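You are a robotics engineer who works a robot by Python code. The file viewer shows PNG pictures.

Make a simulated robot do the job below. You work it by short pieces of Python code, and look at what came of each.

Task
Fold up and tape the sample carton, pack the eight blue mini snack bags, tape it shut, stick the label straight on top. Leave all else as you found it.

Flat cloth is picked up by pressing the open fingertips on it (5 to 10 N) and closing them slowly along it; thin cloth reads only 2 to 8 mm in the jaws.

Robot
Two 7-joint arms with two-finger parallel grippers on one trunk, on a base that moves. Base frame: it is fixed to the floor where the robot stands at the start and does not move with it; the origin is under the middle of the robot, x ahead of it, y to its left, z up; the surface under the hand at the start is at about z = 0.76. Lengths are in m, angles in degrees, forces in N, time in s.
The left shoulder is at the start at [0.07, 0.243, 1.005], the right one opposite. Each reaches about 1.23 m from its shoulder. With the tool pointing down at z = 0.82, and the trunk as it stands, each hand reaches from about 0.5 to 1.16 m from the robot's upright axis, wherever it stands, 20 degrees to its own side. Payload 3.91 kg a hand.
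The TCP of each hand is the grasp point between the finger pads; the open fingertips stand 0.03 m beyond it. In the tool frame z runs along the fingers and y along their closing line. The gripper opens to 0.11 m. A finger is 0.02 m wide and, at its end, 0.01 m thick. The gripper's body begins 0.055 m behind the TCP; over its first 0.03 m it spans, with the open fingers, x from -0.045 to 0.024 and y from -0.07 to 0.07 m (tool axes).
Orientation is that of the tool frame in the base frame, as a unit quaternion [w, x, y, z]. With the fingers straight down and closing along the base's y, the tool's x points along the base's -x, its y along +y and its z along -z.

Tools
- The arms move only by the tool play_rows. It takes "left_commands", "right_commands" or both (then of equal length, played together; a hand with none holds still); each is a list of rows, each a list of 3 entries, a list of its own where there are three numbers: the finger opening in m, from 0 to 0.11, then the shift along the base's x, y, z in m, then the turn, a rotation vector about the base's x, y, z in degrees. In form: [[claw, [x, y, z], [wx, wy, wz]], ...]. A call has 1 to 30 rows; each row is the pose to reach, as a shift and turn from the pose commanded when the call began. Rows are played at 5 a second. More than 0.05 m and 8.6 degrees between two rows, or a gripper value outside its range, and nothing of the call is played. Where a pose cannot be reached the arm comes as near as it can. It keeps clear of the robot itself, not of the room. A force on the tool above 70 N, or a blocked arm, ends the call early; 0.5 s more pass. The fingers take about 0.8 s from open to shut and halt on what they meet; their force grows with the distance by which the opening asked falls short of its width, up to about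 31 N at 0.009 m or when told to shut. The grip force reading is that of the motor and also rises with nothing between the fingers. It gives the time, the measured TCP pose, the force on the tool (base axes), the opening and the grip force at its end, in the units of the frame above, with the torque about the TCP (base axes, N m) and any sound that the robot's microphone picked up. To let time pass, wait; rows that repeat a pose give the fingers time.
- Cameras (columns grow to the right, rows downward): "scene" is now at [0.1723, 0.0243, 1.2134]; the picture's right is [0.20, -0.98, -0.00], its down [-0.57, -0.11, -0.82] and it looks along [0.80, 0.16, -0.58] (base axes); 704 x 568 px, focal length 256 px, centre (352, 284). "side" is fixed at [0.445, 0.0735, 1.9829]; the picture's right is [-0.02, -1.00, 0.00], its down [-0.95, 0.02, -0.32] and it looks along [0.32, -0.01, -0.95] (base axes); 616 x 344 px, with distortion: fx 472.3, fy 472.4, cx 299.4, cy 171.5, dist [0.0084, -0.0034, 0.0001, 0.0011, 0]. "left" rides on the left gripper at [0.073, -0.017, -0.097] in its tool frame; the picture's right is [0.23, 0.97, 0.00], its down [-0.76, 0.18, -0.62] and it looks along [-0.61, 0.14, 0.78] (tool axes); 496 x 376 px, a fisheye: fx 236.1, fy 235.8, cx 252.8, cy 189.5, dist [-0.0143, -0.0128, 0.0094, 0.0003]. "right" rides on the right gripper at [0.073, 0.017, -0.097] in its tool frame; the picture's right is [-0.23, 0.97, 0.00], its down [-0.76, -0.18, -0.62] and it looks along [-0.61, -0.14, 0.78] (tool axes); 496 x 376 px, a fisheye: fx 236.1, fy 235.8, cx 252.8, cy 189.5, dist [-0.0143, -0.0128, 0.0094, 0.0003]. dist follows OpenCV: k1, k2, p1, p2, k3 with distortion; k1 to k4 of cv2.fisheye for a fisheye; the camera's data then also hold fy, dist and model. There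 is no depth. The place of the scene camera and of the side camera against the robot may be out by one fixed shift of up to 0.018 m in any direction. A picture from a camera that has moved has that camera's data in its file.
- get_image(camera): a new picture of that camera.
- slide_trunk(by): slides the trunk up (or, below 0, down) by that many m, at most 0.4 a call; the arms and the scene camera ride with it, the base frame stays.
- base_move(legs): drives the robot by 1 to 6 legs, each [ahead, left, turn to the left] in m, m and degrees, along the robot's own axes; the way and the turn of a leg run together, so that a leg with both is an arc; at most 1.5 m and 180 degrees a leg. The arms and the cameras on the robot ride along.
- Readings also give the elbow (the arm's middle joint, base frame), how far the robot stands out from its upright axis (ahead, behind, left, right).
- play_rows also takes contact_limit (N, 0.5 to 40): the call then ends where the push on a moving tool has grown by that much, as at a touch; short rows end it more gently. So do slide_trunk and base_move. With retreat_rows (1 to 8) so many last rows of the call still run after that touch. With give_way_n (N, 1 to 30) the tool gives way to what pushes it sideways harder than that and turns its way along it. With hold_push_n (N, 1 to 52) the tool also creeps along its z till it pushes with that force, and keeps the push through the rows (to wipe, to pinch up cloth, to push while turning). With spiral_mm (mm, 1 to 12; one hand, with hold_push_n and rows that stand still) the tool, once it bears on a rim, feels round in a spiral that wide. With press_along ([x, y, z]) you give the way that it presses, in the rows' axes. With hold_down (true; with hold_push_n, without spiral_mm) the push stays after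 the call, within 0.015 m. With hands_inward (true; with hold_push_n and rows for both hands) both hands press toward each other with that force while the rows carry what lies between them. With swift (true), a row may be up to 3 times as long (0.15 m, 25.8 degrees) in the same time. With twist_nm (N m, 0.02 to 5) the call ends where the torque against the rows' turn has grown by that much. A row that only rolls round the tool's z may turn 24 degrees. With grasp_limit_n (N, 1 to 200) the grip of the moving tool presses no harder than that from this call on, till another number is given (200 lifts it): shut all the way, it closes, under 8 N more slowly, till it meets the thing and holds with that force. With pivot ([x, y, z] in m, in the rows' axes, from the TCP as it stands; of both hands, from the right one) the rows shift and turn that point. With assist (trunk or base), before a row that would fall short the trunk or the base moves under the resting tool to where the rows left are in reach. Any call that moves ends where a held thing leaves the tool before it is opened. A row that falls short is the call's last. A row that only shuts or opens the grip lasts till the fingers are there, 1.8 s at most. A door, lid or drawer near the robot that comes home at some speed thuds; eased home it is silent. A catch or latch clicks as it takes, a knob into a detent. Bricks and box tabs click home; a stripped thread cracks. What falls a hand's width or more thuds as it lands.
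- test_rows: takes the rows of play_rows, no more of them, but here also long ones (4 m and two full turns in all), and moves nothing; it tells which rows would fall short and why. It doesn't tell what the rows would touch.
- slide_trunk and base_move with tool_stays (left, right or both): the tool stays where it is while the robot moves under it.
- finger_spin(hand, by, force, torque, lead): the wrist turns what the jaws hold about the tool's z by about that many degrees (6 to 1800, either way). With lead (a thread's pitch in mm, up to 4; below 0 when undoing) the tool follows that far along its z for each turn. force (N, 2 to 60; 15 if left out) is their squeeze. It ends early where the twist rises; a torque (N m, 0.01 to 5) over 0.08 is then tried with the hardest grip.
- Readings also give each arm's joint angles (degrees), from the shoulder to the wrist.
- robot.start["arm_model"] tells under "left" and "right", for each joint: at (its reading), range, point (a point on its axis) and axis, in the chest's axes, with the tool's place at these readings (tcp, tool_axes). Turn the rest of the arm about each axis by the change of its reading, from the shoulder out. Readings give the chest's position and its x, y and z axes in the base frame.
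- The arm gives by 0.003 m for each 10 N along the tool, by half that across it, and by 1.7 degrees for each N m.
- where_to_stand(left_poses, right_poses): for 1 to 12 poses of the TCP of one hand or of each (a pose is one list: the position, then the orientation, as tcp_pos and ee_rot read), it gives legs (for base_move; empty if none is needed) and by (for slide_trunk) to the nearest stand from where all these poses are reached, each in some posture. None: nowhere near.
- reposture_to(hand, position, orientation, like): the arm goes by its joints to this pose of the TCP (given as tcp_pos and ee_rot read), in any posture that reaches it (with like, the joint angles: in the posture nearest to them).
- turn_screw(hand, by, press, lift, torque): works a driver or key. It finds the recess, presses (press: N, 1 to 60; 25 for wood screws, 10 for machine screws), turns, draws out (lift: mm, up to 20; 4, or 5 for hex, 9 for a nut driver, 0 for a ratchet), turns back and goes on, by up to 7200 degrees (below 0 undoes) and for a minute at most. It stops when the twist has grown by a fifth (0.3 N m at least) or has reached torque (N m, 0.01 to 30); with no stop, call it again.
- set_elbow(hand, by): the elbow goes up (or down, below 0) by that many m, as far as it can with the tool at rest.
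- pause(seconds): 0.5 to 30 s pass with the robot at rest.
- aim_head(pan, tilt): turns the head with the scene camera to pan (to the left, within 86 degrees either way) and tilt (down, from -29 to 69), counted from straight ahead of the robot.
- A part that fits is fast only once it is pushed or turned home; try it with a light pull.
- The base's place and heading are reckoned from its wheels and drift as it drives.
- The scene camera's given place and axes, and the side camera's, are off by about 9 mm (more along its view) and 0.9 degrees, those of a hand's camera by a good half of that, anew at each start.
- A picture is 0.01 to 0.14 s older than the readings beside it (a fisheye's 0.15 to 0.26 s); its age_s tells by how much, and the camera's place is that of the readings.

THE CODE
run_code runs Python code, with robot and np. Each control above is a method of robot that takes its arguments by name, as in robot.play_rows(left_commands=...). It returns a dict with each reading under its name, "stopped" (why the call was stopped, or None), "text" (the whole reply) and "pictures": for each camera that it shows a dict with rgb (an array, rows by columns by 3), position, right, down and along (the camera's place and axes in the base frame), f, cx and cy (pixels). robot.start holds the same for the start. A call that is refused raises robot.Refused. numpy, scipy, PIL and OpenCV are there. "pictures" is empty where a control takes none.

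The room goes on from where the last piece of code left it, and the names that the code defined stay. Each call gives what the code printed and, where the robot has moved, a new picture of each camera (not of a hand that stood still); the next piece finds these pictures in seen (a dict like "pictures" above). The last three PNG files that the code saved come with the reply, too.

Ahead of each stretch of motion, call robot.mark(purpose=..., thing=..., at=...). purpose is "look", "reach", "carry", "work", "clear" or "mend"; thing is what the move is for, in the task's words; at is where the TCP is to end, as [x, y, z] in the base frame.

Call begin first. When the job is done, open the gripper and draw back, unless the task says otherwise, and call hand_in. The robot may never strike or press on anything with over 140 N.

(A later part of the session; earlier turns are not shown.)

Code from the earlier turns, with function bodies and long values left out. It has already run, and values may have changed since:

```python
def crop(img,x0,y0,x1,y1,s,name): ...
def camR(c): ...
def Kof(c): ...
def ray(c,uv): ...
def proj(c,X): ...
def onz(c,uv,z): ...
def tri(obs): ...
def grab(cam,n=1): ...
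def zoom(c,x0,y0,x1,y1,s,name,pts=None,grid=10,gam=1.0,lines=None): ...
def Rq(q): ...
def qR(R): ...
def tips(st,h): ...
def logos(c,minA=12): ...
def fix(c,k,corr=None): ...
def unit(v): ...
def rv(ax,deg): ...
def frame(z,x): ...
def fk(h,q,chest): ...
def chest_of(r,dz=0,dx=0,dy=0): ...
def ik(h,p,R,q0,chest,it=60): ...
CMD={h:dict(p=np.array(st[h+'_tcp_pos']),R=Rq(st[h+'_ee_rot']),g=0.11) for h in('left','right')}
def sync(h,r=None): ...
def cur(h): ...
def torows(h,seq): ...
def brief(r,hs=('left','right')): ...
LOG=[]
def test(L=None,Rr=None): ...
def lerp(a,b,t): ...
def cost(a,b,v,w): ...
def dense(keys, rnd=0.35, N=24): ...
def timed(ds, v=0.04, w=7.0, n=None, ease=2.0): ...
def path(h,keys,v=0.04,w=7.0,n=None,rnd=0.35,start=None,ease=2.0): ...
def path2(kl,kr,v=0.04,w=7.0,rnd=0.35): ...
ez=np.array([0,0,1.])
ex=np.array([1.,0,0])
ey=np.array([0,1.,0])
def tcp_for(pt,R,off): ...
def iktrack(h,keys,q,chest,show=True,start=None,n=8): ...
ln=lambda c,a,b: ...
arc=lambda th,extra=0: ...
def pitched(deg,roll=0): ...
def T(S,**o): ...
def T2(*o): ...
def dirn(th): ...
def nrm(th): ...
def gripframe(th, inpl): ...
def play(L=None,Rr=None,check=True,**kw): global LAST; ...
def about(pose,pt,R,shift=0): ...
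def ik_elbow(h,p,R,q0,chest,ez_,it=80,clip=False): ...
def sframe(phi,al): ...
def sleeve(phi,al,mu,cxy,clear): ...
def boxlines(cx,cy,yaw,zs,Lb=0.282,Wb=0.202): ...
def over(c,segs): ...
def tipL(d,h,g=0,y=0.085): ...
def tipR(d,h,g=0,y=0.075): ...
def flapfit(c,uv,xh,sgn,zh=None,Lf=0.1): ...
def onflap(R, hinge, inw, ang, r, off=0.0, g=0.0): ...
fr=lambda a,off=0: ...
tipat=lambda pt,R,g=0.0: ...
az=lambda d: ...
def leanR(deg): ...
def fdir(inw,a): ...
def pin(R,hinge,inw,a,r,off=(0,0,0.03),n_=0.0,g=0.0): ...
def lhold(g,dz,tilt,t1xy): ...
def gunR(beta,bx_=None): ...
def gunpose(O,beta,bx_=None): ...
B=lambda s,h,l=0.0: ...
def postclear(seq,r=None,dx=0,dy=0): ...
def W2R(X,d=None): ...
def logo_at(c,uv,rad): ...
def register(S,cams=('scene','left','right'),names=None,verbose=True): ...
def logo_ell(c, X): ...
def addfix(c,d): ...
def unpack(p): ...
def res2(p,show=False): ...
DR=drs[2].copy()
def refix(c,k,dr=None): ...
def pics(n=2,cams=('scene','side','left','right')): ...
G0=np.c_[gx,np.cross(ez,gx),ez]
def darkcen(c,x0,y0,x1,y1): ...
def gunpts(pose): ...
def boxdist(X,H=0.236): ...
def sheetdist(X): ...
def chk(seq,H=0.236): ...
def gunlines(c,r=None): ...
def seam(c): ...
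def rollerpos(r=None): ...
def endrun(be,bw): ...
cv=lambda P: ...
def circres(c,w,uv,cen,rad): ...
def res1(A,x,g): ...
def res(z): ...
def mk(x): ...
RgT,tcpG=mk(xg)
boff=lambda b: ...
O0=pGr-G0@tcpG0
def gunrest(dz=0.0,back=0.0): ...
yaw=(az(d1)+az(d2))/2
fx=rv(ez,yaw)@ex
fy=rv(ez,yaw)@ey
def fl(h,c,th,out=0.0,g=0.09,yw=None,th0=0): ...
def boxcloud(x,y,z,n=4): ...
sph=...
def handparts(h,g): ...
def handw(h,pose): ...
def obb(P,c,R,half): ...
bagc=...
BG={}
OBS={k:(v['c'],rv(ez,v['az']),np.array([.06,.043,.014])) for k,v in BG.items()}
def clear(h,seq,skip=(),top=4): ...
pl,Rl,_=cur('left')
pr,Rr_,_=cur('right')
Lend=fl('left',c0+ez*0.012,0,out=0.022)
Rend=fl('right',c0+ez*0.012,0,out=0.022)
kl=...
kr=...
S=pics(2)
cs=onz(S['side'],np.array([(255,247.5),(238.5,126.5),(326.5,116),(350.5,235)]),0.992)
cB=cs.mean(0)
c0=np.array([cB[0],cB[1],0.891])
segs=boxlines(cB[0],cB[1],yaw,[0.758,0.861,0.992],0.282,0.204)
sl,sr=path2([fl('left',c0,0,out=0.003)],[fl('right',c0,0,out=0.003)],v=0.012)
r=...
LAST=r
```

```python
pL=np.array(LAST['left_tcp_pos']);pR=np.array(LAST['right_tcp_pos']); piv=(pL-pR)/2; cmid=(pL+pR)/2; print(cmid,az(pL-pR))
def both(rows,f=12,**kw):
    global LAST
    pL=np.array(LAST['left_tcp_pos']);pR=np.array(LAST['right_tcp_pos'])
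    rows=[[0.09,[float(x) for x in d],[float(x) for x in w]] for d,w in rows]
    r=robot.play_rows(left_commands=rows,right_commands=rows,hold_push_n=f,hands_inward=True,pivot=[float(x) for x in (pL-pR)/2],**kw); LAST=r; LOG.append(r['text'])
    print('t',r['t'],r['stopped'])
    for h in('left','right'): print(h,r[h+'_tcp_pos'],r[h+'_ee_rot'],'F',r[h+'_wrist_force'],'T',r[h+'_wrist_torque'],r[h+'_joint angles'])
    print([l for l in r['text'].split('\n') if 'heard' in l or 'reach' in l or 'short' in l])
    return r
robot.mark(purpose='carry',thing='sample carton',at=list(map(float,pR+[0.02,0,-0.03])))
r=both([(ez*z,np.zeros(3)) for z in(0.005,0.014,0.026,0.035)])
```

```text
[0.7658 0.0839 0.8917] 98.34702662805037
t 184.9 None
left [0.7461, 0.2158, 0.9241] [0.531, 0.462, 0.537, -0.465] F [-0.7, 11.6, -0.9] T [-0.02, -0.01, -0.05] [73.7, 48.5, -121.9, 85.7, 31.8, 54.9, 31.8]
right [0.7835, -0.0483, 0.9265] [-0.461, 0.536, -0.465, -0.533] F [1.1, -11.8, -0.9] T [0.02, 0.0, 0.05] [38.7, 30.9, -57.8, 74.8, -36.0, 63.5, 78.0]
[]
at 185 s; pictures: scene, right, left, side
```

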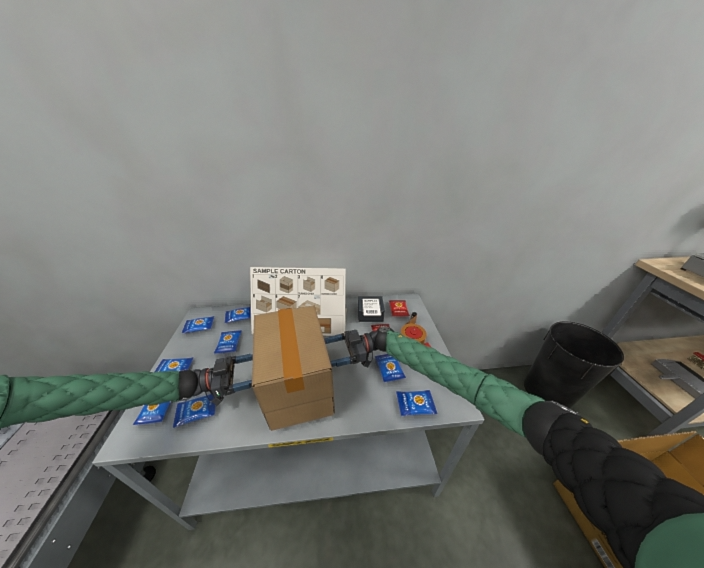

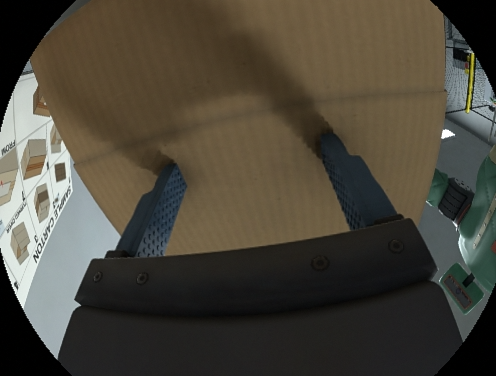

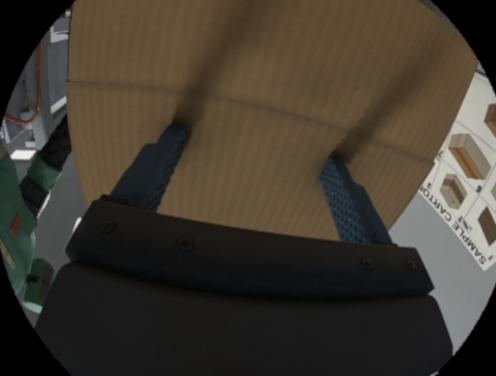

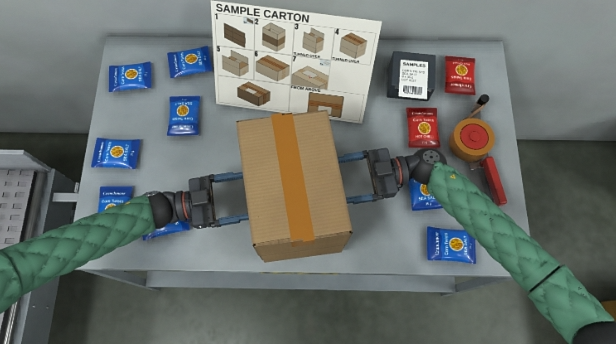

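```python
axf=-(rv(ez,98.27)@ex)
N=27; sp=np.array([min(1,(i+1)/4,(N-i)/4) for i in range(N)]); th=np.cumsum(sp)/sp.sum()*179.9
zc=np.interp(th,[0,5,15,30,50,110,135,155,170,180],[0.926,0.94,0.965,0.982,0.987,0.982,0.967,0.94,0.908,0.888])
sup=np.where(th<90,0.1415*np.sin(np.radians(th))+0.133*np.cos(np.radians(th)),0.1415*np.sin(np.radians(th))-0.103*np.cos(np.radians(th)))
print(np.diff(th).max(),(zc-sup-0.758).round(3))
rows=[(np.array([0.02*t/180,0.003*t/180,z-0.926]),axf*t) for t,z in zip(th,zc)]
tr=[[0.09,[float(x) for x in d],[float(x) for x in w]] for d,w in rows]
t=robot.test_rows(left_commands=tr,right_commands=tr)['text']; print(t)
assert 'every row is in reach' in t
r=both(rows)
```

```text
7.4958333333333655 [0.036 0.037 0.04  0.04  0.038 0.036 0.034 0.035 0.037 0.042 0.05  0.062 0.076 0.078 0.066 0.057 0.048 0.041 0.037 0.033 0.03  0.029 0.026 0.024 0.025 0.026
 0.027]
every row is in reach
t 190.8 None
left [0.7647, 0.2198, 0.888] [0.465, 0.538, -0.461, 0.532] F [-1.5, 11.9, -1.9] T [0.03, 0.05, -0.03] [40.8, 47.6, -72.0, 78.8, -9.0, 53.7, -121.6]
right [0.8052, -0.0443, 0.8862] [0.536, -0.463, -0.535, -0.46] F [2.3, -11.8, -0.3] T [0.06, 0.02, 0.03] [28.5, 16.6, -30.3, 66.1, -61.8, 79.2, -95.0]
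[]
at 191 s; pictures: scene, right, left, side
```

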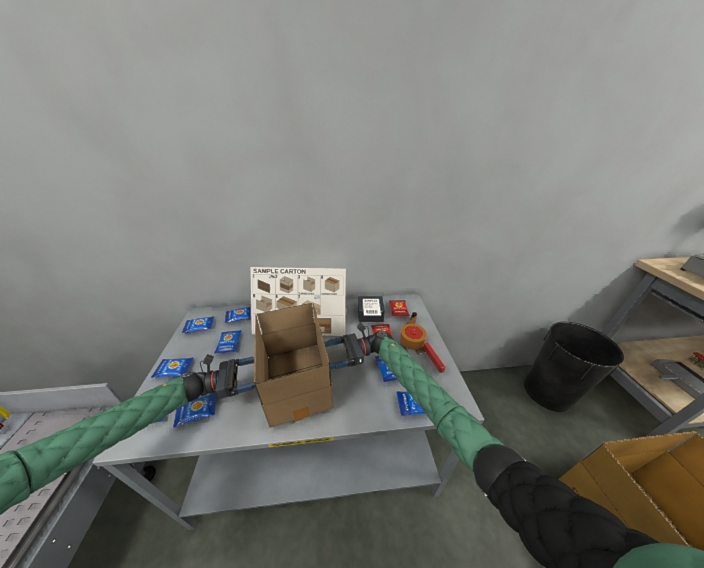

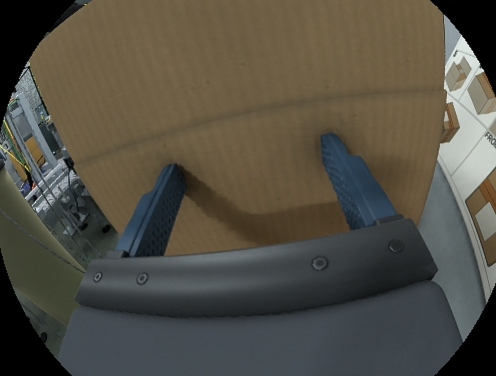

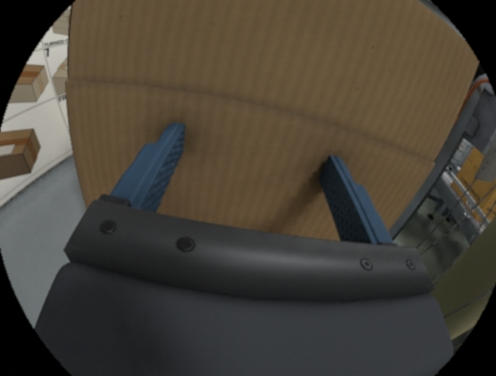

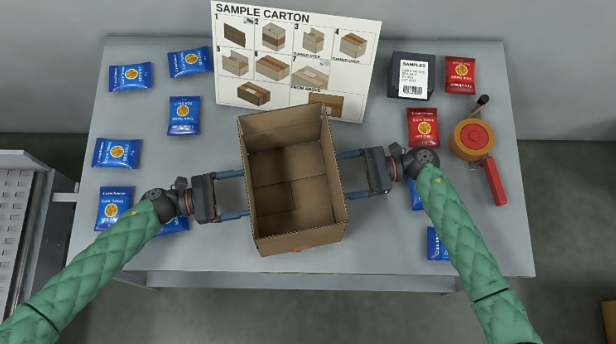

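```python
r=both([(ez*z,np.zeros(3)) for z in(-0.007,-0.015,-0.021,-0.025,-0.027)])
S=pics(2); S36=S
zoom(S['side'],215,90,375,275,5.5,'a.png',grid=10,gam=0.8)
zoom(S['scene'],240,290,350,440,7,'b.png',grid=10,gam=0.8)
```

```text
t 192.1 None
left [0.7661, 0.2189, 0.8644] [0.466, 0.537, -0.459, 0.534] F [-3.0, 13.1, 8.5] T [-0.19, 0.04, -0.09] [39.6, 45.7, -71.5, 75.4, -9.3, 55.6, -122.8]
right [0.8051, -0.0449, 0.8624] [0.536, -0.463, -0.534, -0.462] F [3.0, -10.7, 5.3] T [0.11, 0.15, 0.03] [28.8, 15.7, -30.6, 62.4, -61.7, 80.2, -97.9]
[]
at 192 s; pictures: scene, right, left, side, a.png, b.png
```

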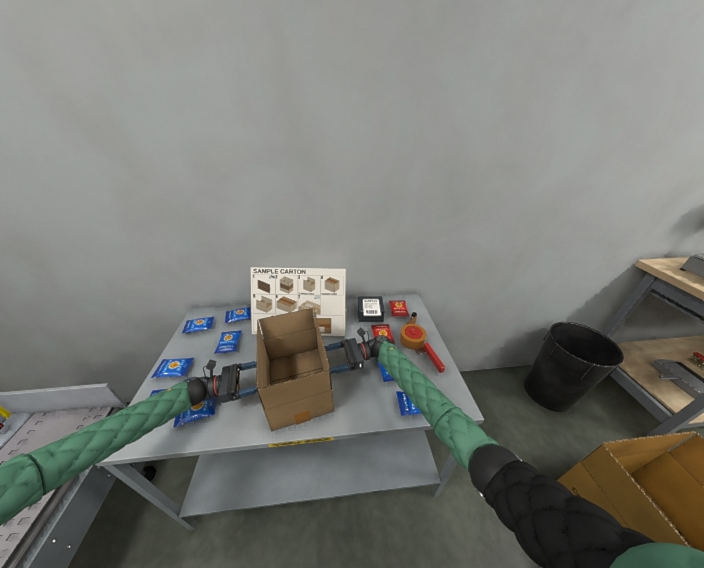

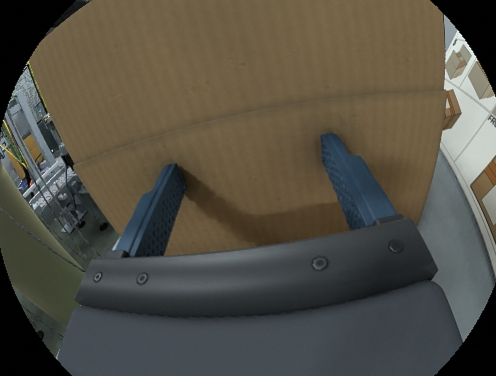

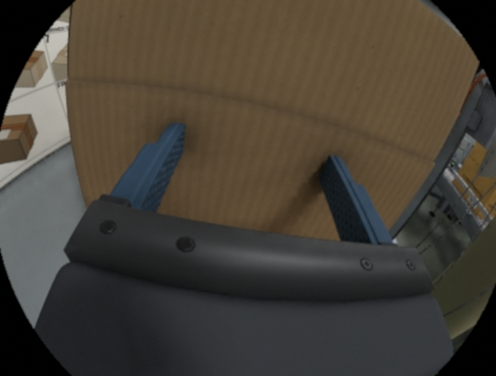

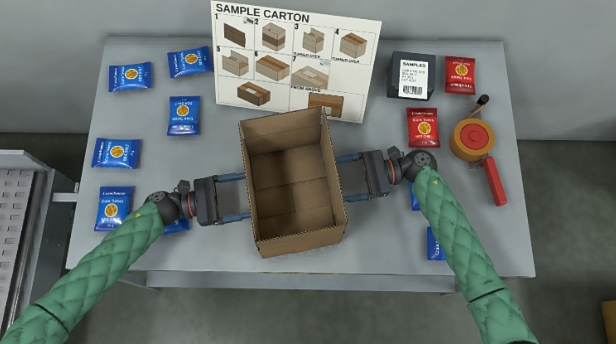

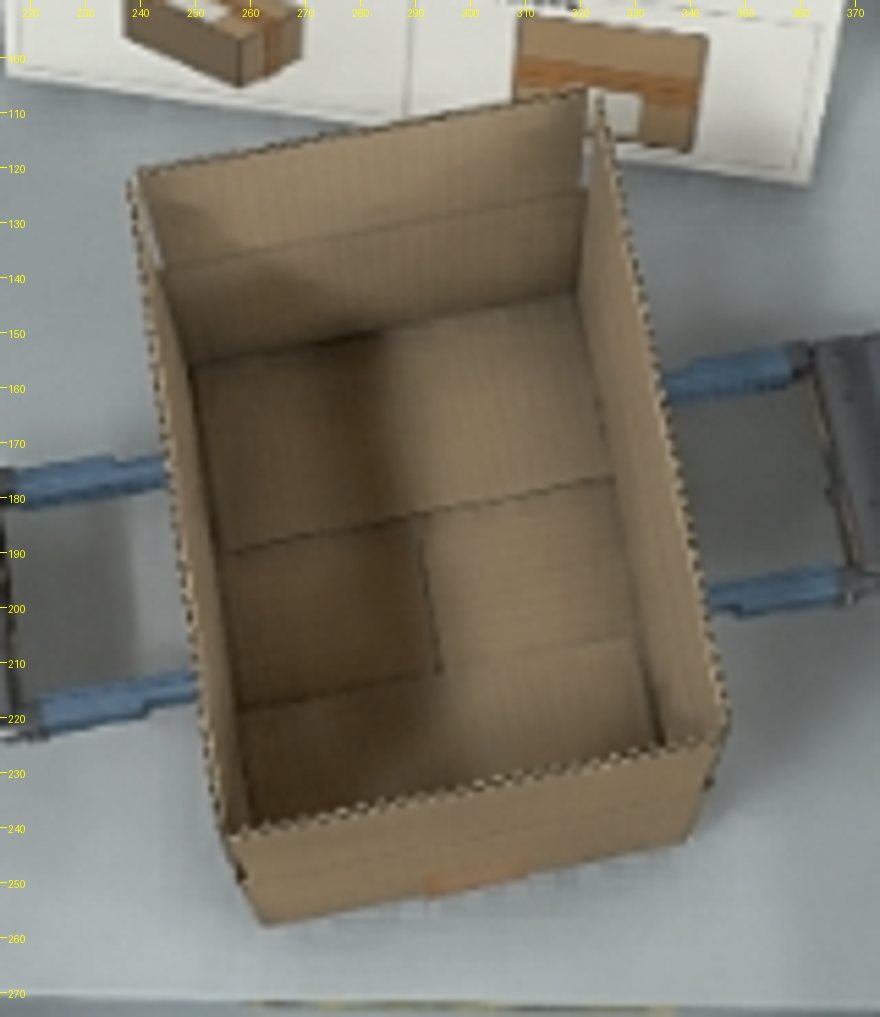

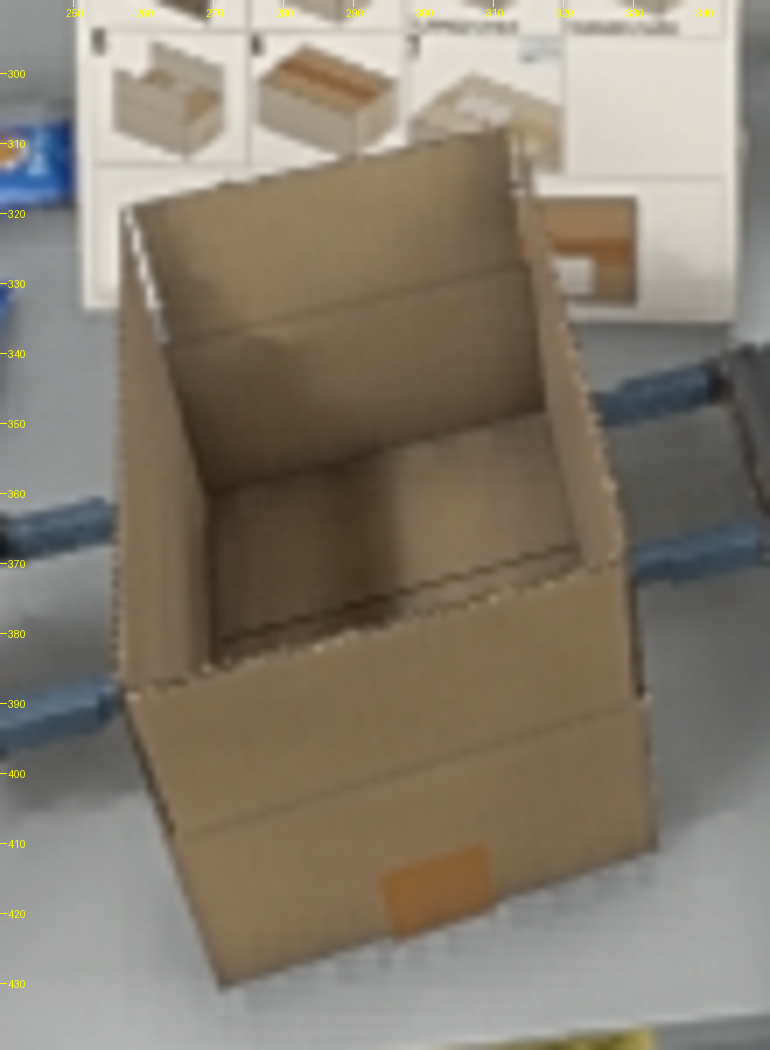

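```python
cs=onz(S['side'],np.array([(256.3,241.3),(238.3,121),(323,105.5),(346,223)]),0.994); print(cs.round(4),cs.mean(0),az(cs[1]-cs[0]),az(cs[2]-cs[3]),az(cs[0]-cs[3]),az(cs[1]-cs[2]))
cf=onz(S['side'],np.array([(262.5,257.5),(339,242)]),0.758); print(cf,az(cf[0]-cf[1]))
pL=np.array(LAST['left_tcp_pos']);pR=np.array(LAST['right_tcp_pos']); print((pL+pR)/2)
def setbox(c,yw):
    global cB,yaw,fx,fy,RB
    cB=np.array([c[0],c[1],0.0]); yaw=yw; RB=rv(ez,yaw); fx=RB@ex; fy=RB@ey
    OBS.pop('box',None)
    for k,(o,hf) in dict(wl=((0,.100),(.141,.002)),wr=((0,-.100),(.141,.002)),wn=((-.139,0),(.002,.102)),wf=((.139,0),(.002,.102))).items():
        OBS[k]=(cB+RB@np.array([o[0],o[1],0.877]),RB,np.array([hf[0],hf[1],.119]))
setbox([0.7865,0.0875],8.3)
U=lambda u,v,z:cB+fx*u+fy*v+ez*z
def grasp(k,camaz,pitch=0,dz=0,g=0.11):
    R=rv(ez,camaz)@rv(ey,-pitch)@frame(-ez,ex)
    c=np.array([BG[k]['c'][0],BG[k]['c'][1],0.7715+dz])
    lo=0.010 if pitch==0 else 0.0075
    return (c-R@np.array([0,0,0.03-lo]),R,g)
def place(u,v,zc,pitch=0,tilt=0,g=0.0):
    R=RB@rv(ex,tilt)@rv(ey,-pitch)@frame(-ez,ex)
    lo=0.010 if pitch==0 else 0.0075
    return (U(u,v,zc)-R@np.array([0,0,0.03-lo]),R,g)
for nm,p_ in [('near-left',place(-0.066,0.033,0.79,0,10,0.095)),('near-right',place(-0.066,-0.033,0.797,0,-10,0.095)),('far-left',place(0.064,0.033,0.79,20,10,0.095)),('far-right',place(0.064,-0.033,0.797,20,-10,0.095))]:
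    for h in('left','right'): print(nm,h,clear(h,[p_]),handw(h,p_)['tip'][:,2].min().round(4))
for h,s in(('left',-1),('right',1)):
    sync(h); CMD[h]['p']=CMD[h]['p']+s*fy*0.0036-ez*0.001; CMD[h]['g']=0.09
gl=grasp('b1',BG['b1']['az']); gr=grasp('b7',BG['b7']['az'])
up=lambda s,d,g=None:(s[0]+ez*d,s[1],s[2] if g is None else g)
cl,cr=cur('left'),cur('right')
kl=[(cl[0]+fy*0.035+ez*0.006,cl[1],0.09),(np.array([0.745,0.35,0.90]),lerp(cl,gl,0.55)[1],0.11),up(gl,0.06)]
kr=[(cr[0]-fy*0.035+ez*0.006,cr[1],0.09),(np.array([0.73,-0.21,0.905]),lerp(cr,gr,0.55)[1],0.11),up(gr,0.06)]
sl,sr=path2(kl,kr)
print(len(sl),clear('left',sl[2:]),clear('right',sr[2:]),postclear(sr))
print(robot.test_rows(left_commands=torows('left',sl+[gl]),right_commands=torows('right',sr+[gr]))['text'])
print(DR)
```

```text
[[ 0.6281  0.1628  0.994 ]
 [ 0.9063  0.2063  0.994 ]
 [ 0.9412  0.0108  0.994 ]
 [ 0.6631 -0.0278  0.994 ]] [0.7847 0.088  0.994 ] 8.890029406950825 7.905325485441353 100.41793921592465 100.10404167202155
[[ 0.6291  0.168   0.758 ]
 [ 0.665  -0.031   0.758 ]] 100.21515375090966
[0.7856 0.087  0.8634]
near-left left [('wl', 0.004, 'fing', 0), ('table', 0.012, 'tip', 0), ('wn', 0.016, 'ball', 0), ('wr', 0.04, 'ball', 0)] 0.7702
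near-left right [('wl', 0.004, 'fing', 0), ('table', 0.012, 'tip', 0), ('wn', 0.016, 'ball', 0), ('wr', 0.04, 'ball', 0)] 0.7702
near-right left [('wr', 0.004, 'fing', 0), ('wn', 0.018, 'ball', 0), ('table', 0.019, 'tip', 0), ('wl', 0.04, 'ball', 0)] 0.7772
near-right right [('wr', 0.004, 'fing', 0), ('wn', 0.018, 'ball', 0), ('table', 0.019, 'tip', 0), ('wl', 0.04, 'ball', 0)] 0.7772
far-left left [('wl', 0.004, 'fing', 0), ('table', 0.012, 'tip', 0), ('wf', 0.016, 'cam', 0), ('wr', 0.042, 'body', 0)] 0.7697
far-left right [('wl', 0.004, 'fing', 0), ('table', 0.012, 'tip', 0), ('wf', 0.016, 'cam', 0), ('wr', 0.042, 'body', 0)] 0.7697
far-right left [('wr', 0.004, 'fing', 0), ('wf', 0.016, 'cam', 0), ('table', 0.019, 'tip', 0), ('wl', 0.042, 'body', 0)] 0.7767
far-right right [('wr', 0.004, 'fing', 0), ('wf', 0.016, 'cam', 0), ('table', 0.019, 'tip', 0), ('wl', 0.042, 'body', 0)] 0.7767
16 [('b1', 0.038, 'tip', 13), ('wl', 0.048, 'tip', 0), ('table', 0.063, 'tip', 13), ('b2', 0.077, 'tip', 13)] [('b7', 0.038, 'tip', 13), ('b8', 0.048, 'tip', 11), ('wr', 0.052, 'tip', 0), ('table', 0.063, 'tip', 13)] 0.118
every row is in reach
[-0.001   0.002   0.0209]
at 192 s; pictures: scene, side
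```

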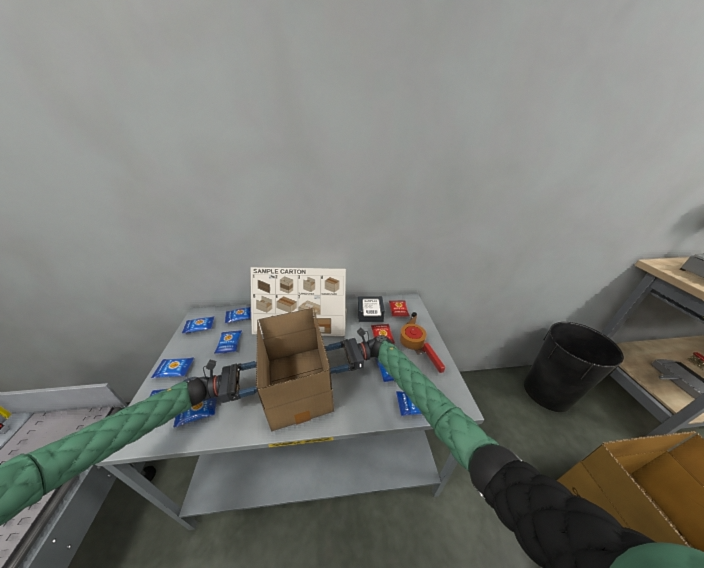

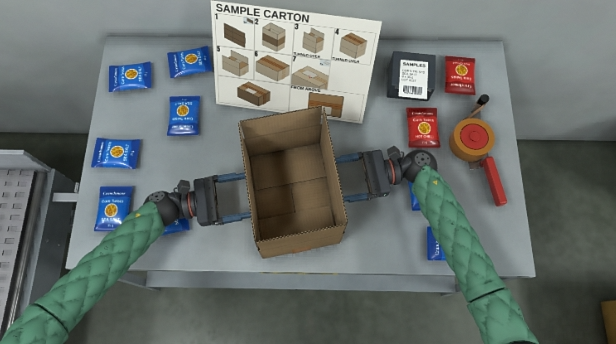

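```python
robot.mark(purpose='reach',thing='blue mini snack bags',at=list(map(float,gl[0])))
r=play(L=sl,Rr=sr)
S=pics(2); S37=S
def bagoutline(k,z=0.771,L_=0.121,W_=0.087):
    R=rv(ez,BG[k]['az']); c=np.array([BG[k]['c'][0],BG[k]['c'][1],z]); P_=[c+R@np.array([a*L_/2,b*W_/2,0]) for a,b in((-1,-1),(1,-1),(1,1),(-1,1))]
    return [(P_[i],P_[(i+1)%4]) for i in range(4)]
zoom(S['left'],100,20,400,260,3.5,'a.png',lines=over(S['left'],bagoutline('b1')),grid=20)
zoom(S['right'],100,20,400,260,3.5,'b.png',lines=over(S['right'],bagoutline('b7')),grid=20)
zoom(S['side'],215,90,375,275,5.5,'c.png',grid=10,gam=0.8,lines=over(S['side'],boxlines(cB[0],cB[1],yaw,[0.758,0.892,0.995],0.282,0.204)))
```

```text
t 196.5 stopped: None
  left p [0.734, 0.423, 0.8496] err mm [-0.2 -1.2 -1.9] [-0.  -0.  -0.5] F [-0.9, -0.1, 0.1] T [0.01, -0.02, -0.01] gap 0.107 gf 0.1 
     q [84.4, 53.7, -124.2, 93.1, -96.9, 51.5, -35.3] elb [0.4147, 0.6588, 1.3607]
  right p [0.6514, -0.3154, 0.8501] err mm [ 0.7  0.7 -1.4] [-0.4  0.1  0.2] F [1.3, 0.8, 0.2] T [0.01, -0.01, 0.03] gap 0.1068 gf 0.1 
     q [31.3, 51.8, -55.7, 106.7, -126.2, 84.3, -38.9] elb [0.2777, -0.6474, 1.1171]
  >> left joints allow a turn about the tool's z of: [130.0, -210.0] | right joints allow a turn about the tool's z of: [240.0, -140.0] | stops so far: 1
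at 197 s; pictures: scene, right, left, side, a.png, b.png, c.png
```

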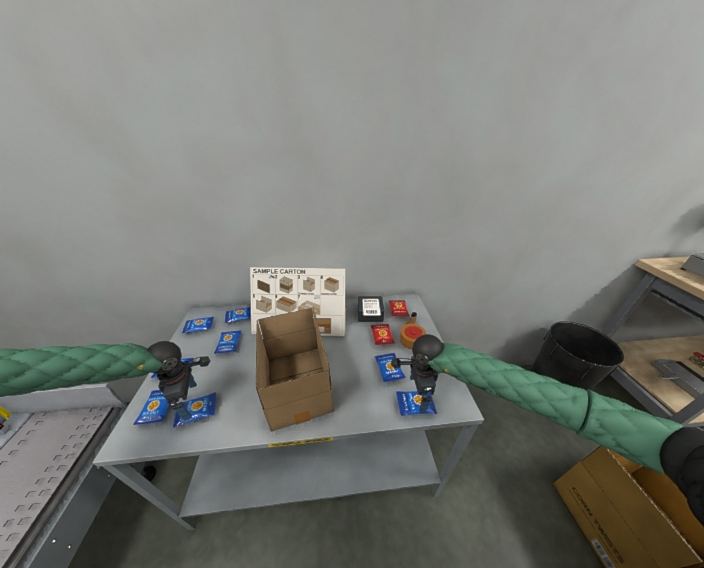

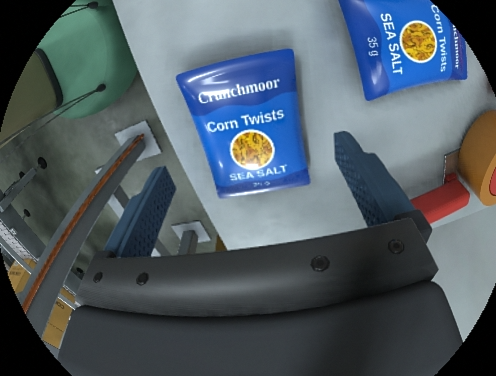

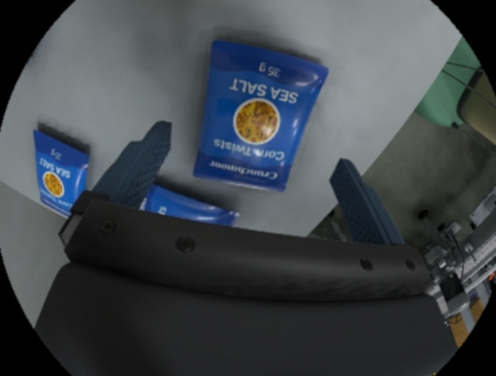

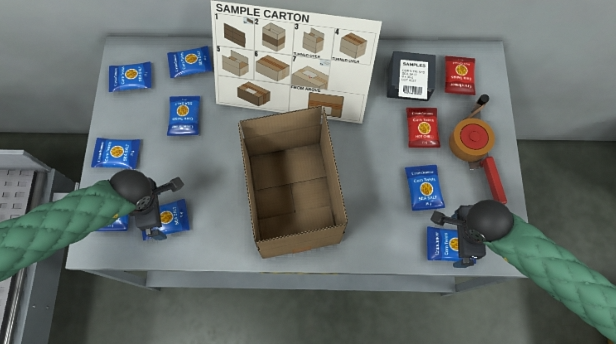

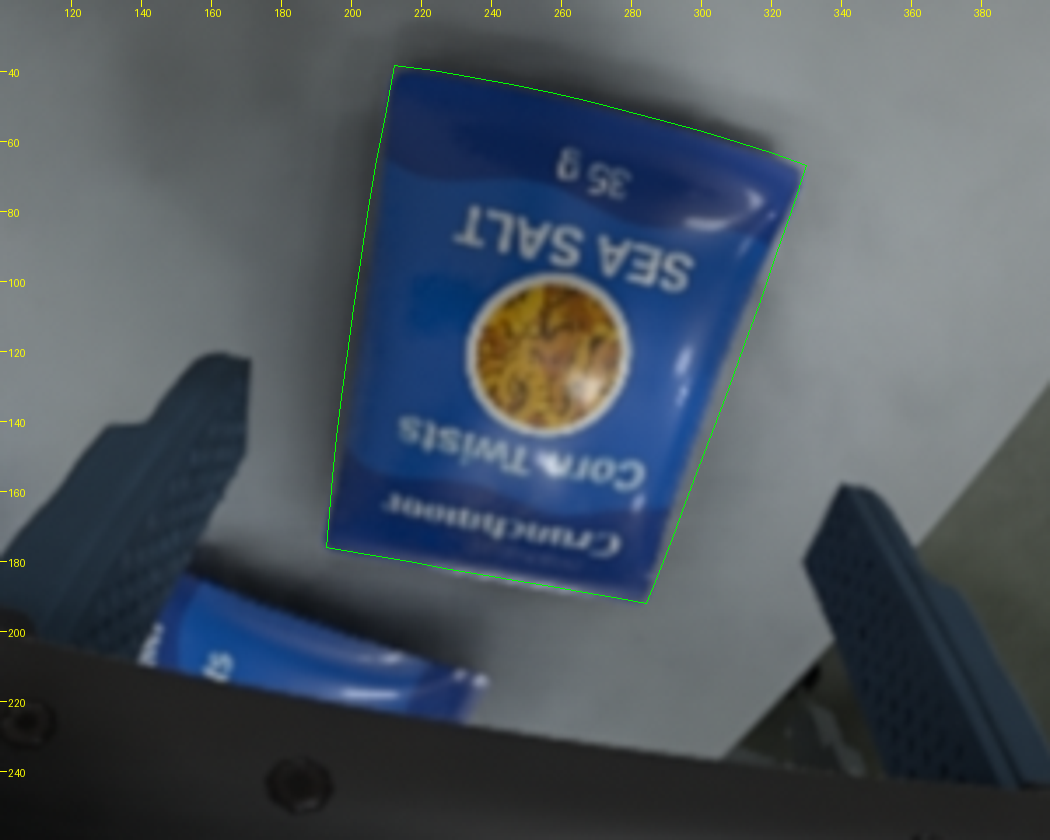

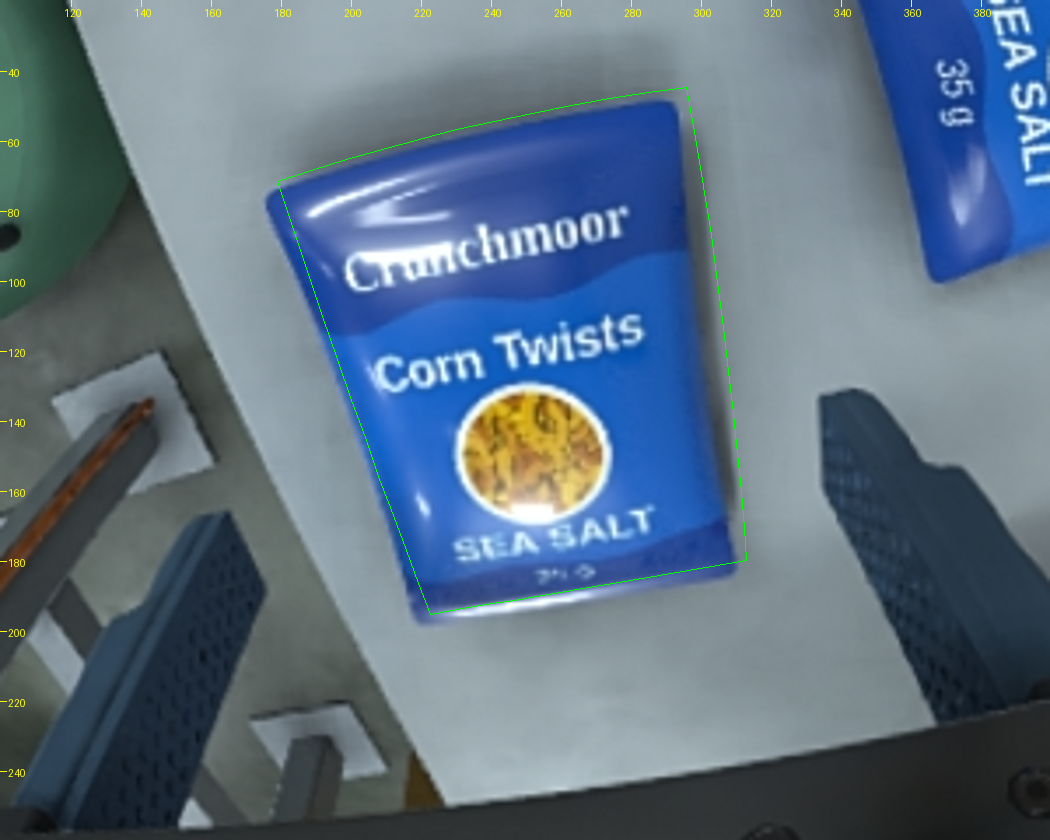

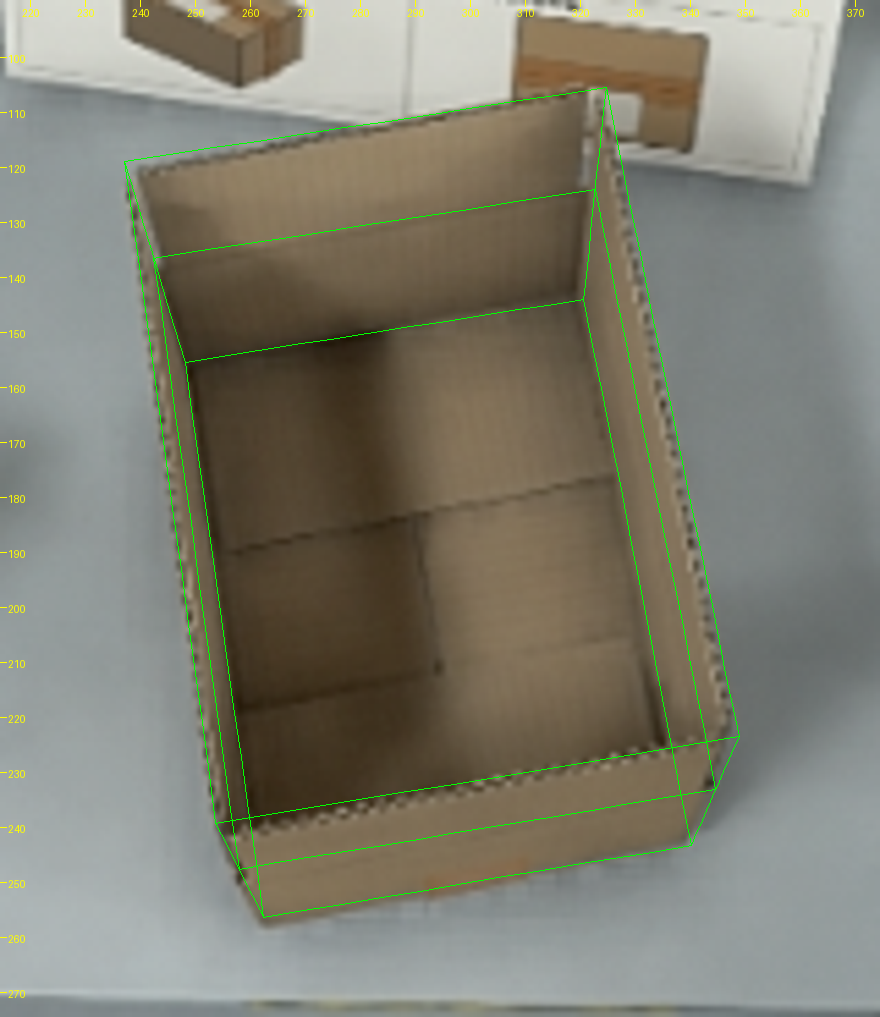

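```python
setbox([0.785,0.0875],8.3)
for h in('left','right'):
    CMD[h]['p']=np.array(LAST[h+'_tcp_pos'])
BG['b7']['c'][0]-=0.002
gl=grasp('b1',BG['b1']['az']); gr=grasp('b7',BG['b7']['az'])
sl,sr=path2([gl],[gr],v=0.025)
r=play(L=sl,Rr=sr)
r=play(L=[up(gl,0,0.0)],Rr=[up(gr,0,0.0)],check=False,grasp_limit_n=6)
```

```text
t 198.0 stopped: None
  left p [0.7331, 0.4243, 0.79] err mm [-1.1  0.1 -1.5] [-0.2  0.1 -0.3] F [0.1, 0.7, 1.9] T [0.03, -0.09, 0.04] gap 0.107 gf 0.1 
     q [79.3, 51.1, -123.7, 88.2, -97.8, 47.7, -35.8] elb [0.4264, 0.6419, 1.3247]
  right p [0.648, -0.3147, 0.7916] err mm [-0.7  1.4  0.1] [-0.2  0.2  0.3] F [0.1, 0.1, 0.0] T [-0.03, -0.02, -0.02] gap 0.1068 gf 0.1 
     q [29.3, 49.8, -57.4, 102.1, -128.8, 79.9, -40.2] elb [0.2718, -0.6368, 1.0969]
  >> left joints allow a turn about the tool's z of: [130.0, -210.0] | right joints allow a turn about the tool's z of: [240.0, -140.0] | stops so far: 1
t 203.5 stopped: None
  left p [0.7333, 0.4243, 0.7899] err mm [-0.9  0.1 -1.6] [-0.2  0.1 -0.3] F [-0.6, 0.6, 3.6] T [0.09, -0.07, 0.0] gap 0.0361 gf 3.7 
     q [79.2, 51.1, -123.5, 88.1, -97.7, 47.8, -35.9] elb [0.4264, 0.6419, 1.3247]
  right p [0.6479, -0.3148, 0.792] err mm [-0.8  1.3  0.5] [-0.2  0.3  0.3] F [-0.3, -1.5, 1.1] T [0.03, -0.01, -0.02] gap 0.0392 gf 2.7 
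     q [29.4, 49.9, -57.5, 102.1, -128.8, 79.9, -40.3] elb [0.272, -0.6356, 1.0957]
  >> left joints allow a turn about the tool's z of: [130.0, -210.0] | right joints allow a turn about the tool's z of: [240.0, -140.0] | stops so far: 1
at 203 s; pictures: scene, right, left, side
```

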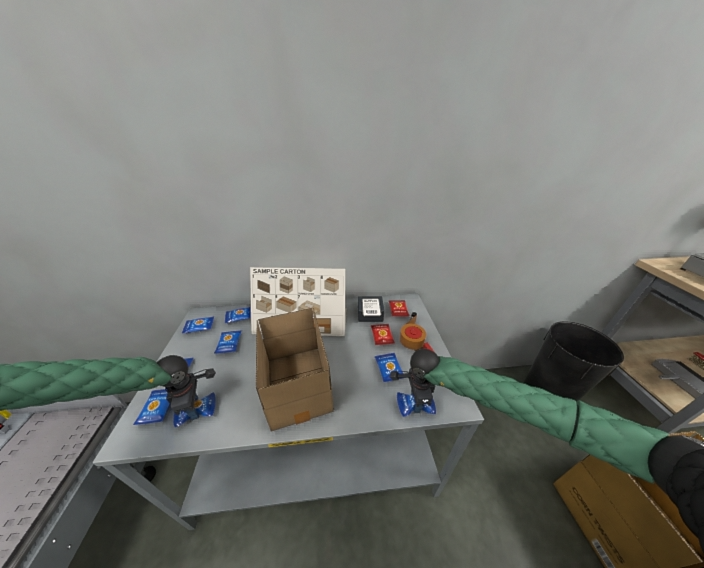

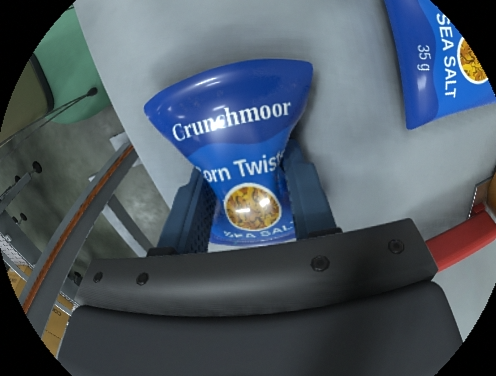

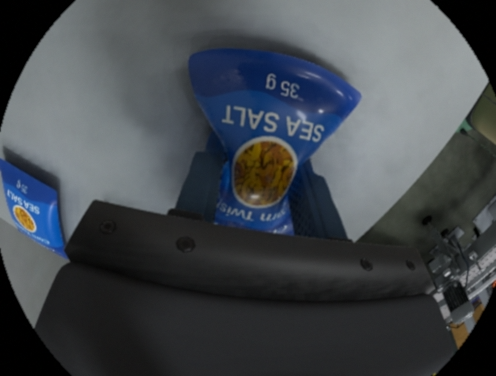

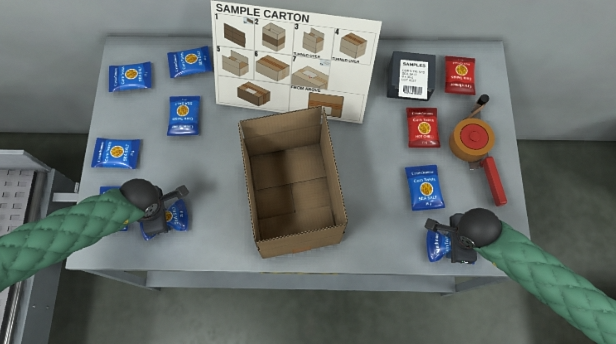

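```python
def bagcloud(pitch=0):
    Rp=(rv(ey,-pitch)@frame(-ez,ex))   # tool axes in bag frame
    P_=np.vstack([boxcloud((-.062,.062),(-.045,.045),(-.006,.006),5),boxcloud((-.04,.04),(-.025,.025),(-.018,.018),3)])
    return P_@Rp+[0,0,0.02]
_handw=handw
HELD={'left':None,'right':None}
def handw(h,pose):
    d=_handw(h,pose)
    if HELD[h] is not None: d['bag']=pose[0]+bagcloud(HELD[h])@pose[1].T
    return d
from scipy.spatial import cKDTree
def handhand(sl,sr):
    n=max(len(sl),len(sr)); sl=list(sl)+[sl[-1]]*(n-len(sl)); sr=list(sr)+[sr[-1]]*(n-len(sr))
    return round(min(cKDTree(np.vstack(list(handw('left',a).values()))).query(np.vstack(list(handw('right',b).values())))[0].min() for a,b in zip(sl,sr)),3)
ZH=1.065
def into(h,fin,g=0.05,start=None):
    s=start or cur(h); s=(s[0],s[1],g); sg=1 if h=='left' else -1
    q=(fin[0]-cB)@RB; top=U(q[0]*0.8,q[1]*0.6,ZH)
    side=s[0]+(top-s[0])*0.35; side[2]=ZH-0.03
    if abs(((side-cB)@fy))<0.20: side=side+fy*sg*(0.20-abs((side-cB)@fy))
    return [up(s,0.05),(side,lerp(s,fin,0.55)[1],g),(top+ez*0.02,fin[1],g),(U(q[0]*0.87,q[1]*0.75,0.90),fin[1],g),(fin[0],fin[1],g)]
def outof(h,tgt,g=0.085,start=None,dz=0.06):
    s=start or cur(h); s=(s[0],s[1],g); sg=1 if h=='left' else -1
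    q=(s[0]-cB)@RB; top=U(q[0]*0.8,q[1]*0.5,ZH)
    side=tgt[0]+(top-tgt[0])*0.35; side[2]=ZH-0.04
    if abs(((side-cB)@fy))<0.20: side=side+fy*sg*(0.20-abs((side-cB)@fy))
    return [(U(q[0]*0.87,q[1]*0.7,0.90),s[1],g),(top+ez*0.015,s[1],g),(side,lerp(s,tgt,0.55)[1],0.11),up(tgt,dz)]
HELD['left']=0; HELD['right']=0
fin=place(-0.066,0.036,0.790,0,10,0.05)
sl=path('left',into('left',fin),start=up(cur('left'),0,0.05),rnd=0.4)
print(len(sl),clear('left',sl,skip=('b1','table')),clear('left',[fin]))
for s in sl: print(s[0].round(3),clear('left',[s],skip=('b1','table'),top=1))
```

```text
22 [('wl', 0.006, 'body', 21), ('wn', 0.009, 'bag', 21), ('b2', 0.021, 'bag', 0), ('wr', 0.038, 'body', 17)] [('wl', 0.006, 'body', 0), ('wn', 0.009, 'bag', 0), ('table', 0.01, 'bag', 0), ('wr', 0.043, 'ball', 0)]
[0.734 0.424 0.804] [('b2', 0.021, 'bag', 0)]
[0.734 0.423 0.83 ] [('b2', 0.029, 'bag', 0)]
[0.734 0.408 0.865] [('b2', 0.065, 'bag', 0)]
[0.734 0.392 0.895] [('b2', 0.099, 'bag', 0)]
[0.734 0.376 0.923] [('wl', 0.096, 'cam', 0)]
[0.733 0.36  0.951] [('wl', 0.092, 'cam', 0)]
[0.733 0.343 0.977] [('wl', 0.083, 'bag', 0)]
[0.733 0.323 1.001] [('wl', 0.064, 'bag', 0)]
[0.733 0.299 1.022] [('wl', 0.043, 'bag', 0)]
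[0.732 0.272 1.039] [('wl', 0.022, 'bag', 0)]
[0.732 0.24  1.051] [('wl', 0.022, 'bag', 0)]
[0.731 0.203 1.06 ] [('wl', 0.023, 'bag', 0)]
[0.731 0.167 1.068] [('wl', 0.035, 'bag', 0)]
[0.73  0.131 1.066] [('wl', 0.039, 'bag', 0)]
[0.729 0.105 1.04 ] [('wn', 0.024, 'bag', 0)]
[0.728 0.101 1.002] [('wn', 0.02, 'bag', 0)]
[0.726 0.102 0.963] [('wn', 0.019, 'bag', 0)]
[0.725 0.103 0.925] [('wl', 0.015, 'body', 0)]
[0.723 0.105 0.886] [('wl', 0.013, 'body', 0)]
[0.719 0.107 0.848] [('wl', 0.01, 'body', 0)]
[0.716 0.109 0.822] [('wl', 0.007, 'body', 0)]
[0.715 0.11  0.81 ] [('wl', 0.006, 'body', 0)]
at 203 s; pictures: none, as the robot has not moved
```

```python
ZH=1.078
fin=place(-0.065,0.033,0.790,0,10,0.05)
sl=path('left',into('left',fin),start=up(cur('left'),0,0.05),rnd=0.4)
print(len(sl),clear('left',sl,skip=('b1','table')))
robot.mark(purpose='carry',thing='blue mini snack bag',at=list(map(float,fin[0])))
r=play(L=sl,Rr=[up(cur('right'),0,0.05)])
S=pics(2); S38=S
zoom(S['side'],215,90,375,275,5.5,'c.png',grid=10,gam=0.8,lines=over(S['side'],boxlines(cB[0],cB[1],yaw,[0.758,0.892,0.995],0.282,0.204)))
```

```text
22 [('wl', 0.009, 'body', 21), ('wn', 0.01, 'bag', 21), ('b2', 0.021, 'bag', 0), ('wr', 0.036, 'body', 17)]
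t 209.2 stopped: None
  left p [0.7152, 0.1066, 0.8077] err mm [-1.2 -0.7 -2. ] [-0.1 -0.  -0. ] F [0.1, 0.3, -1.0] T [0.01, 0.0, 0.03] gap 0.0496 gf 0.0 
     q [78.7, 26.0, -121.2, 91.7, -105.8, 64.3, 82.3] elb [0.5596, 0.4506, 1.2992]
  right p [0.6479, -0.3152, 0.7911] err mm [-0.8  0.9 -0.4] [-0.2  0.3  0.3] F [0.3, -1.0, -0.2] T [0.01, -0.02, -0.01] gap 0.0503 gf 0.8 
     q [28.9, 49.6, -57.0, 102.1, -129.2, 80.3, -40.4] elb [0.2707, -0.6347, 1.0974]
  >> left joints allow a turn about the tool's z of: [250.0, -90.0] | right joints allow a turn about the tool's z of: [240.0, -140.0] | stops so far: 1
at 209 s; pictures: scene, right, left, side, c.png
```

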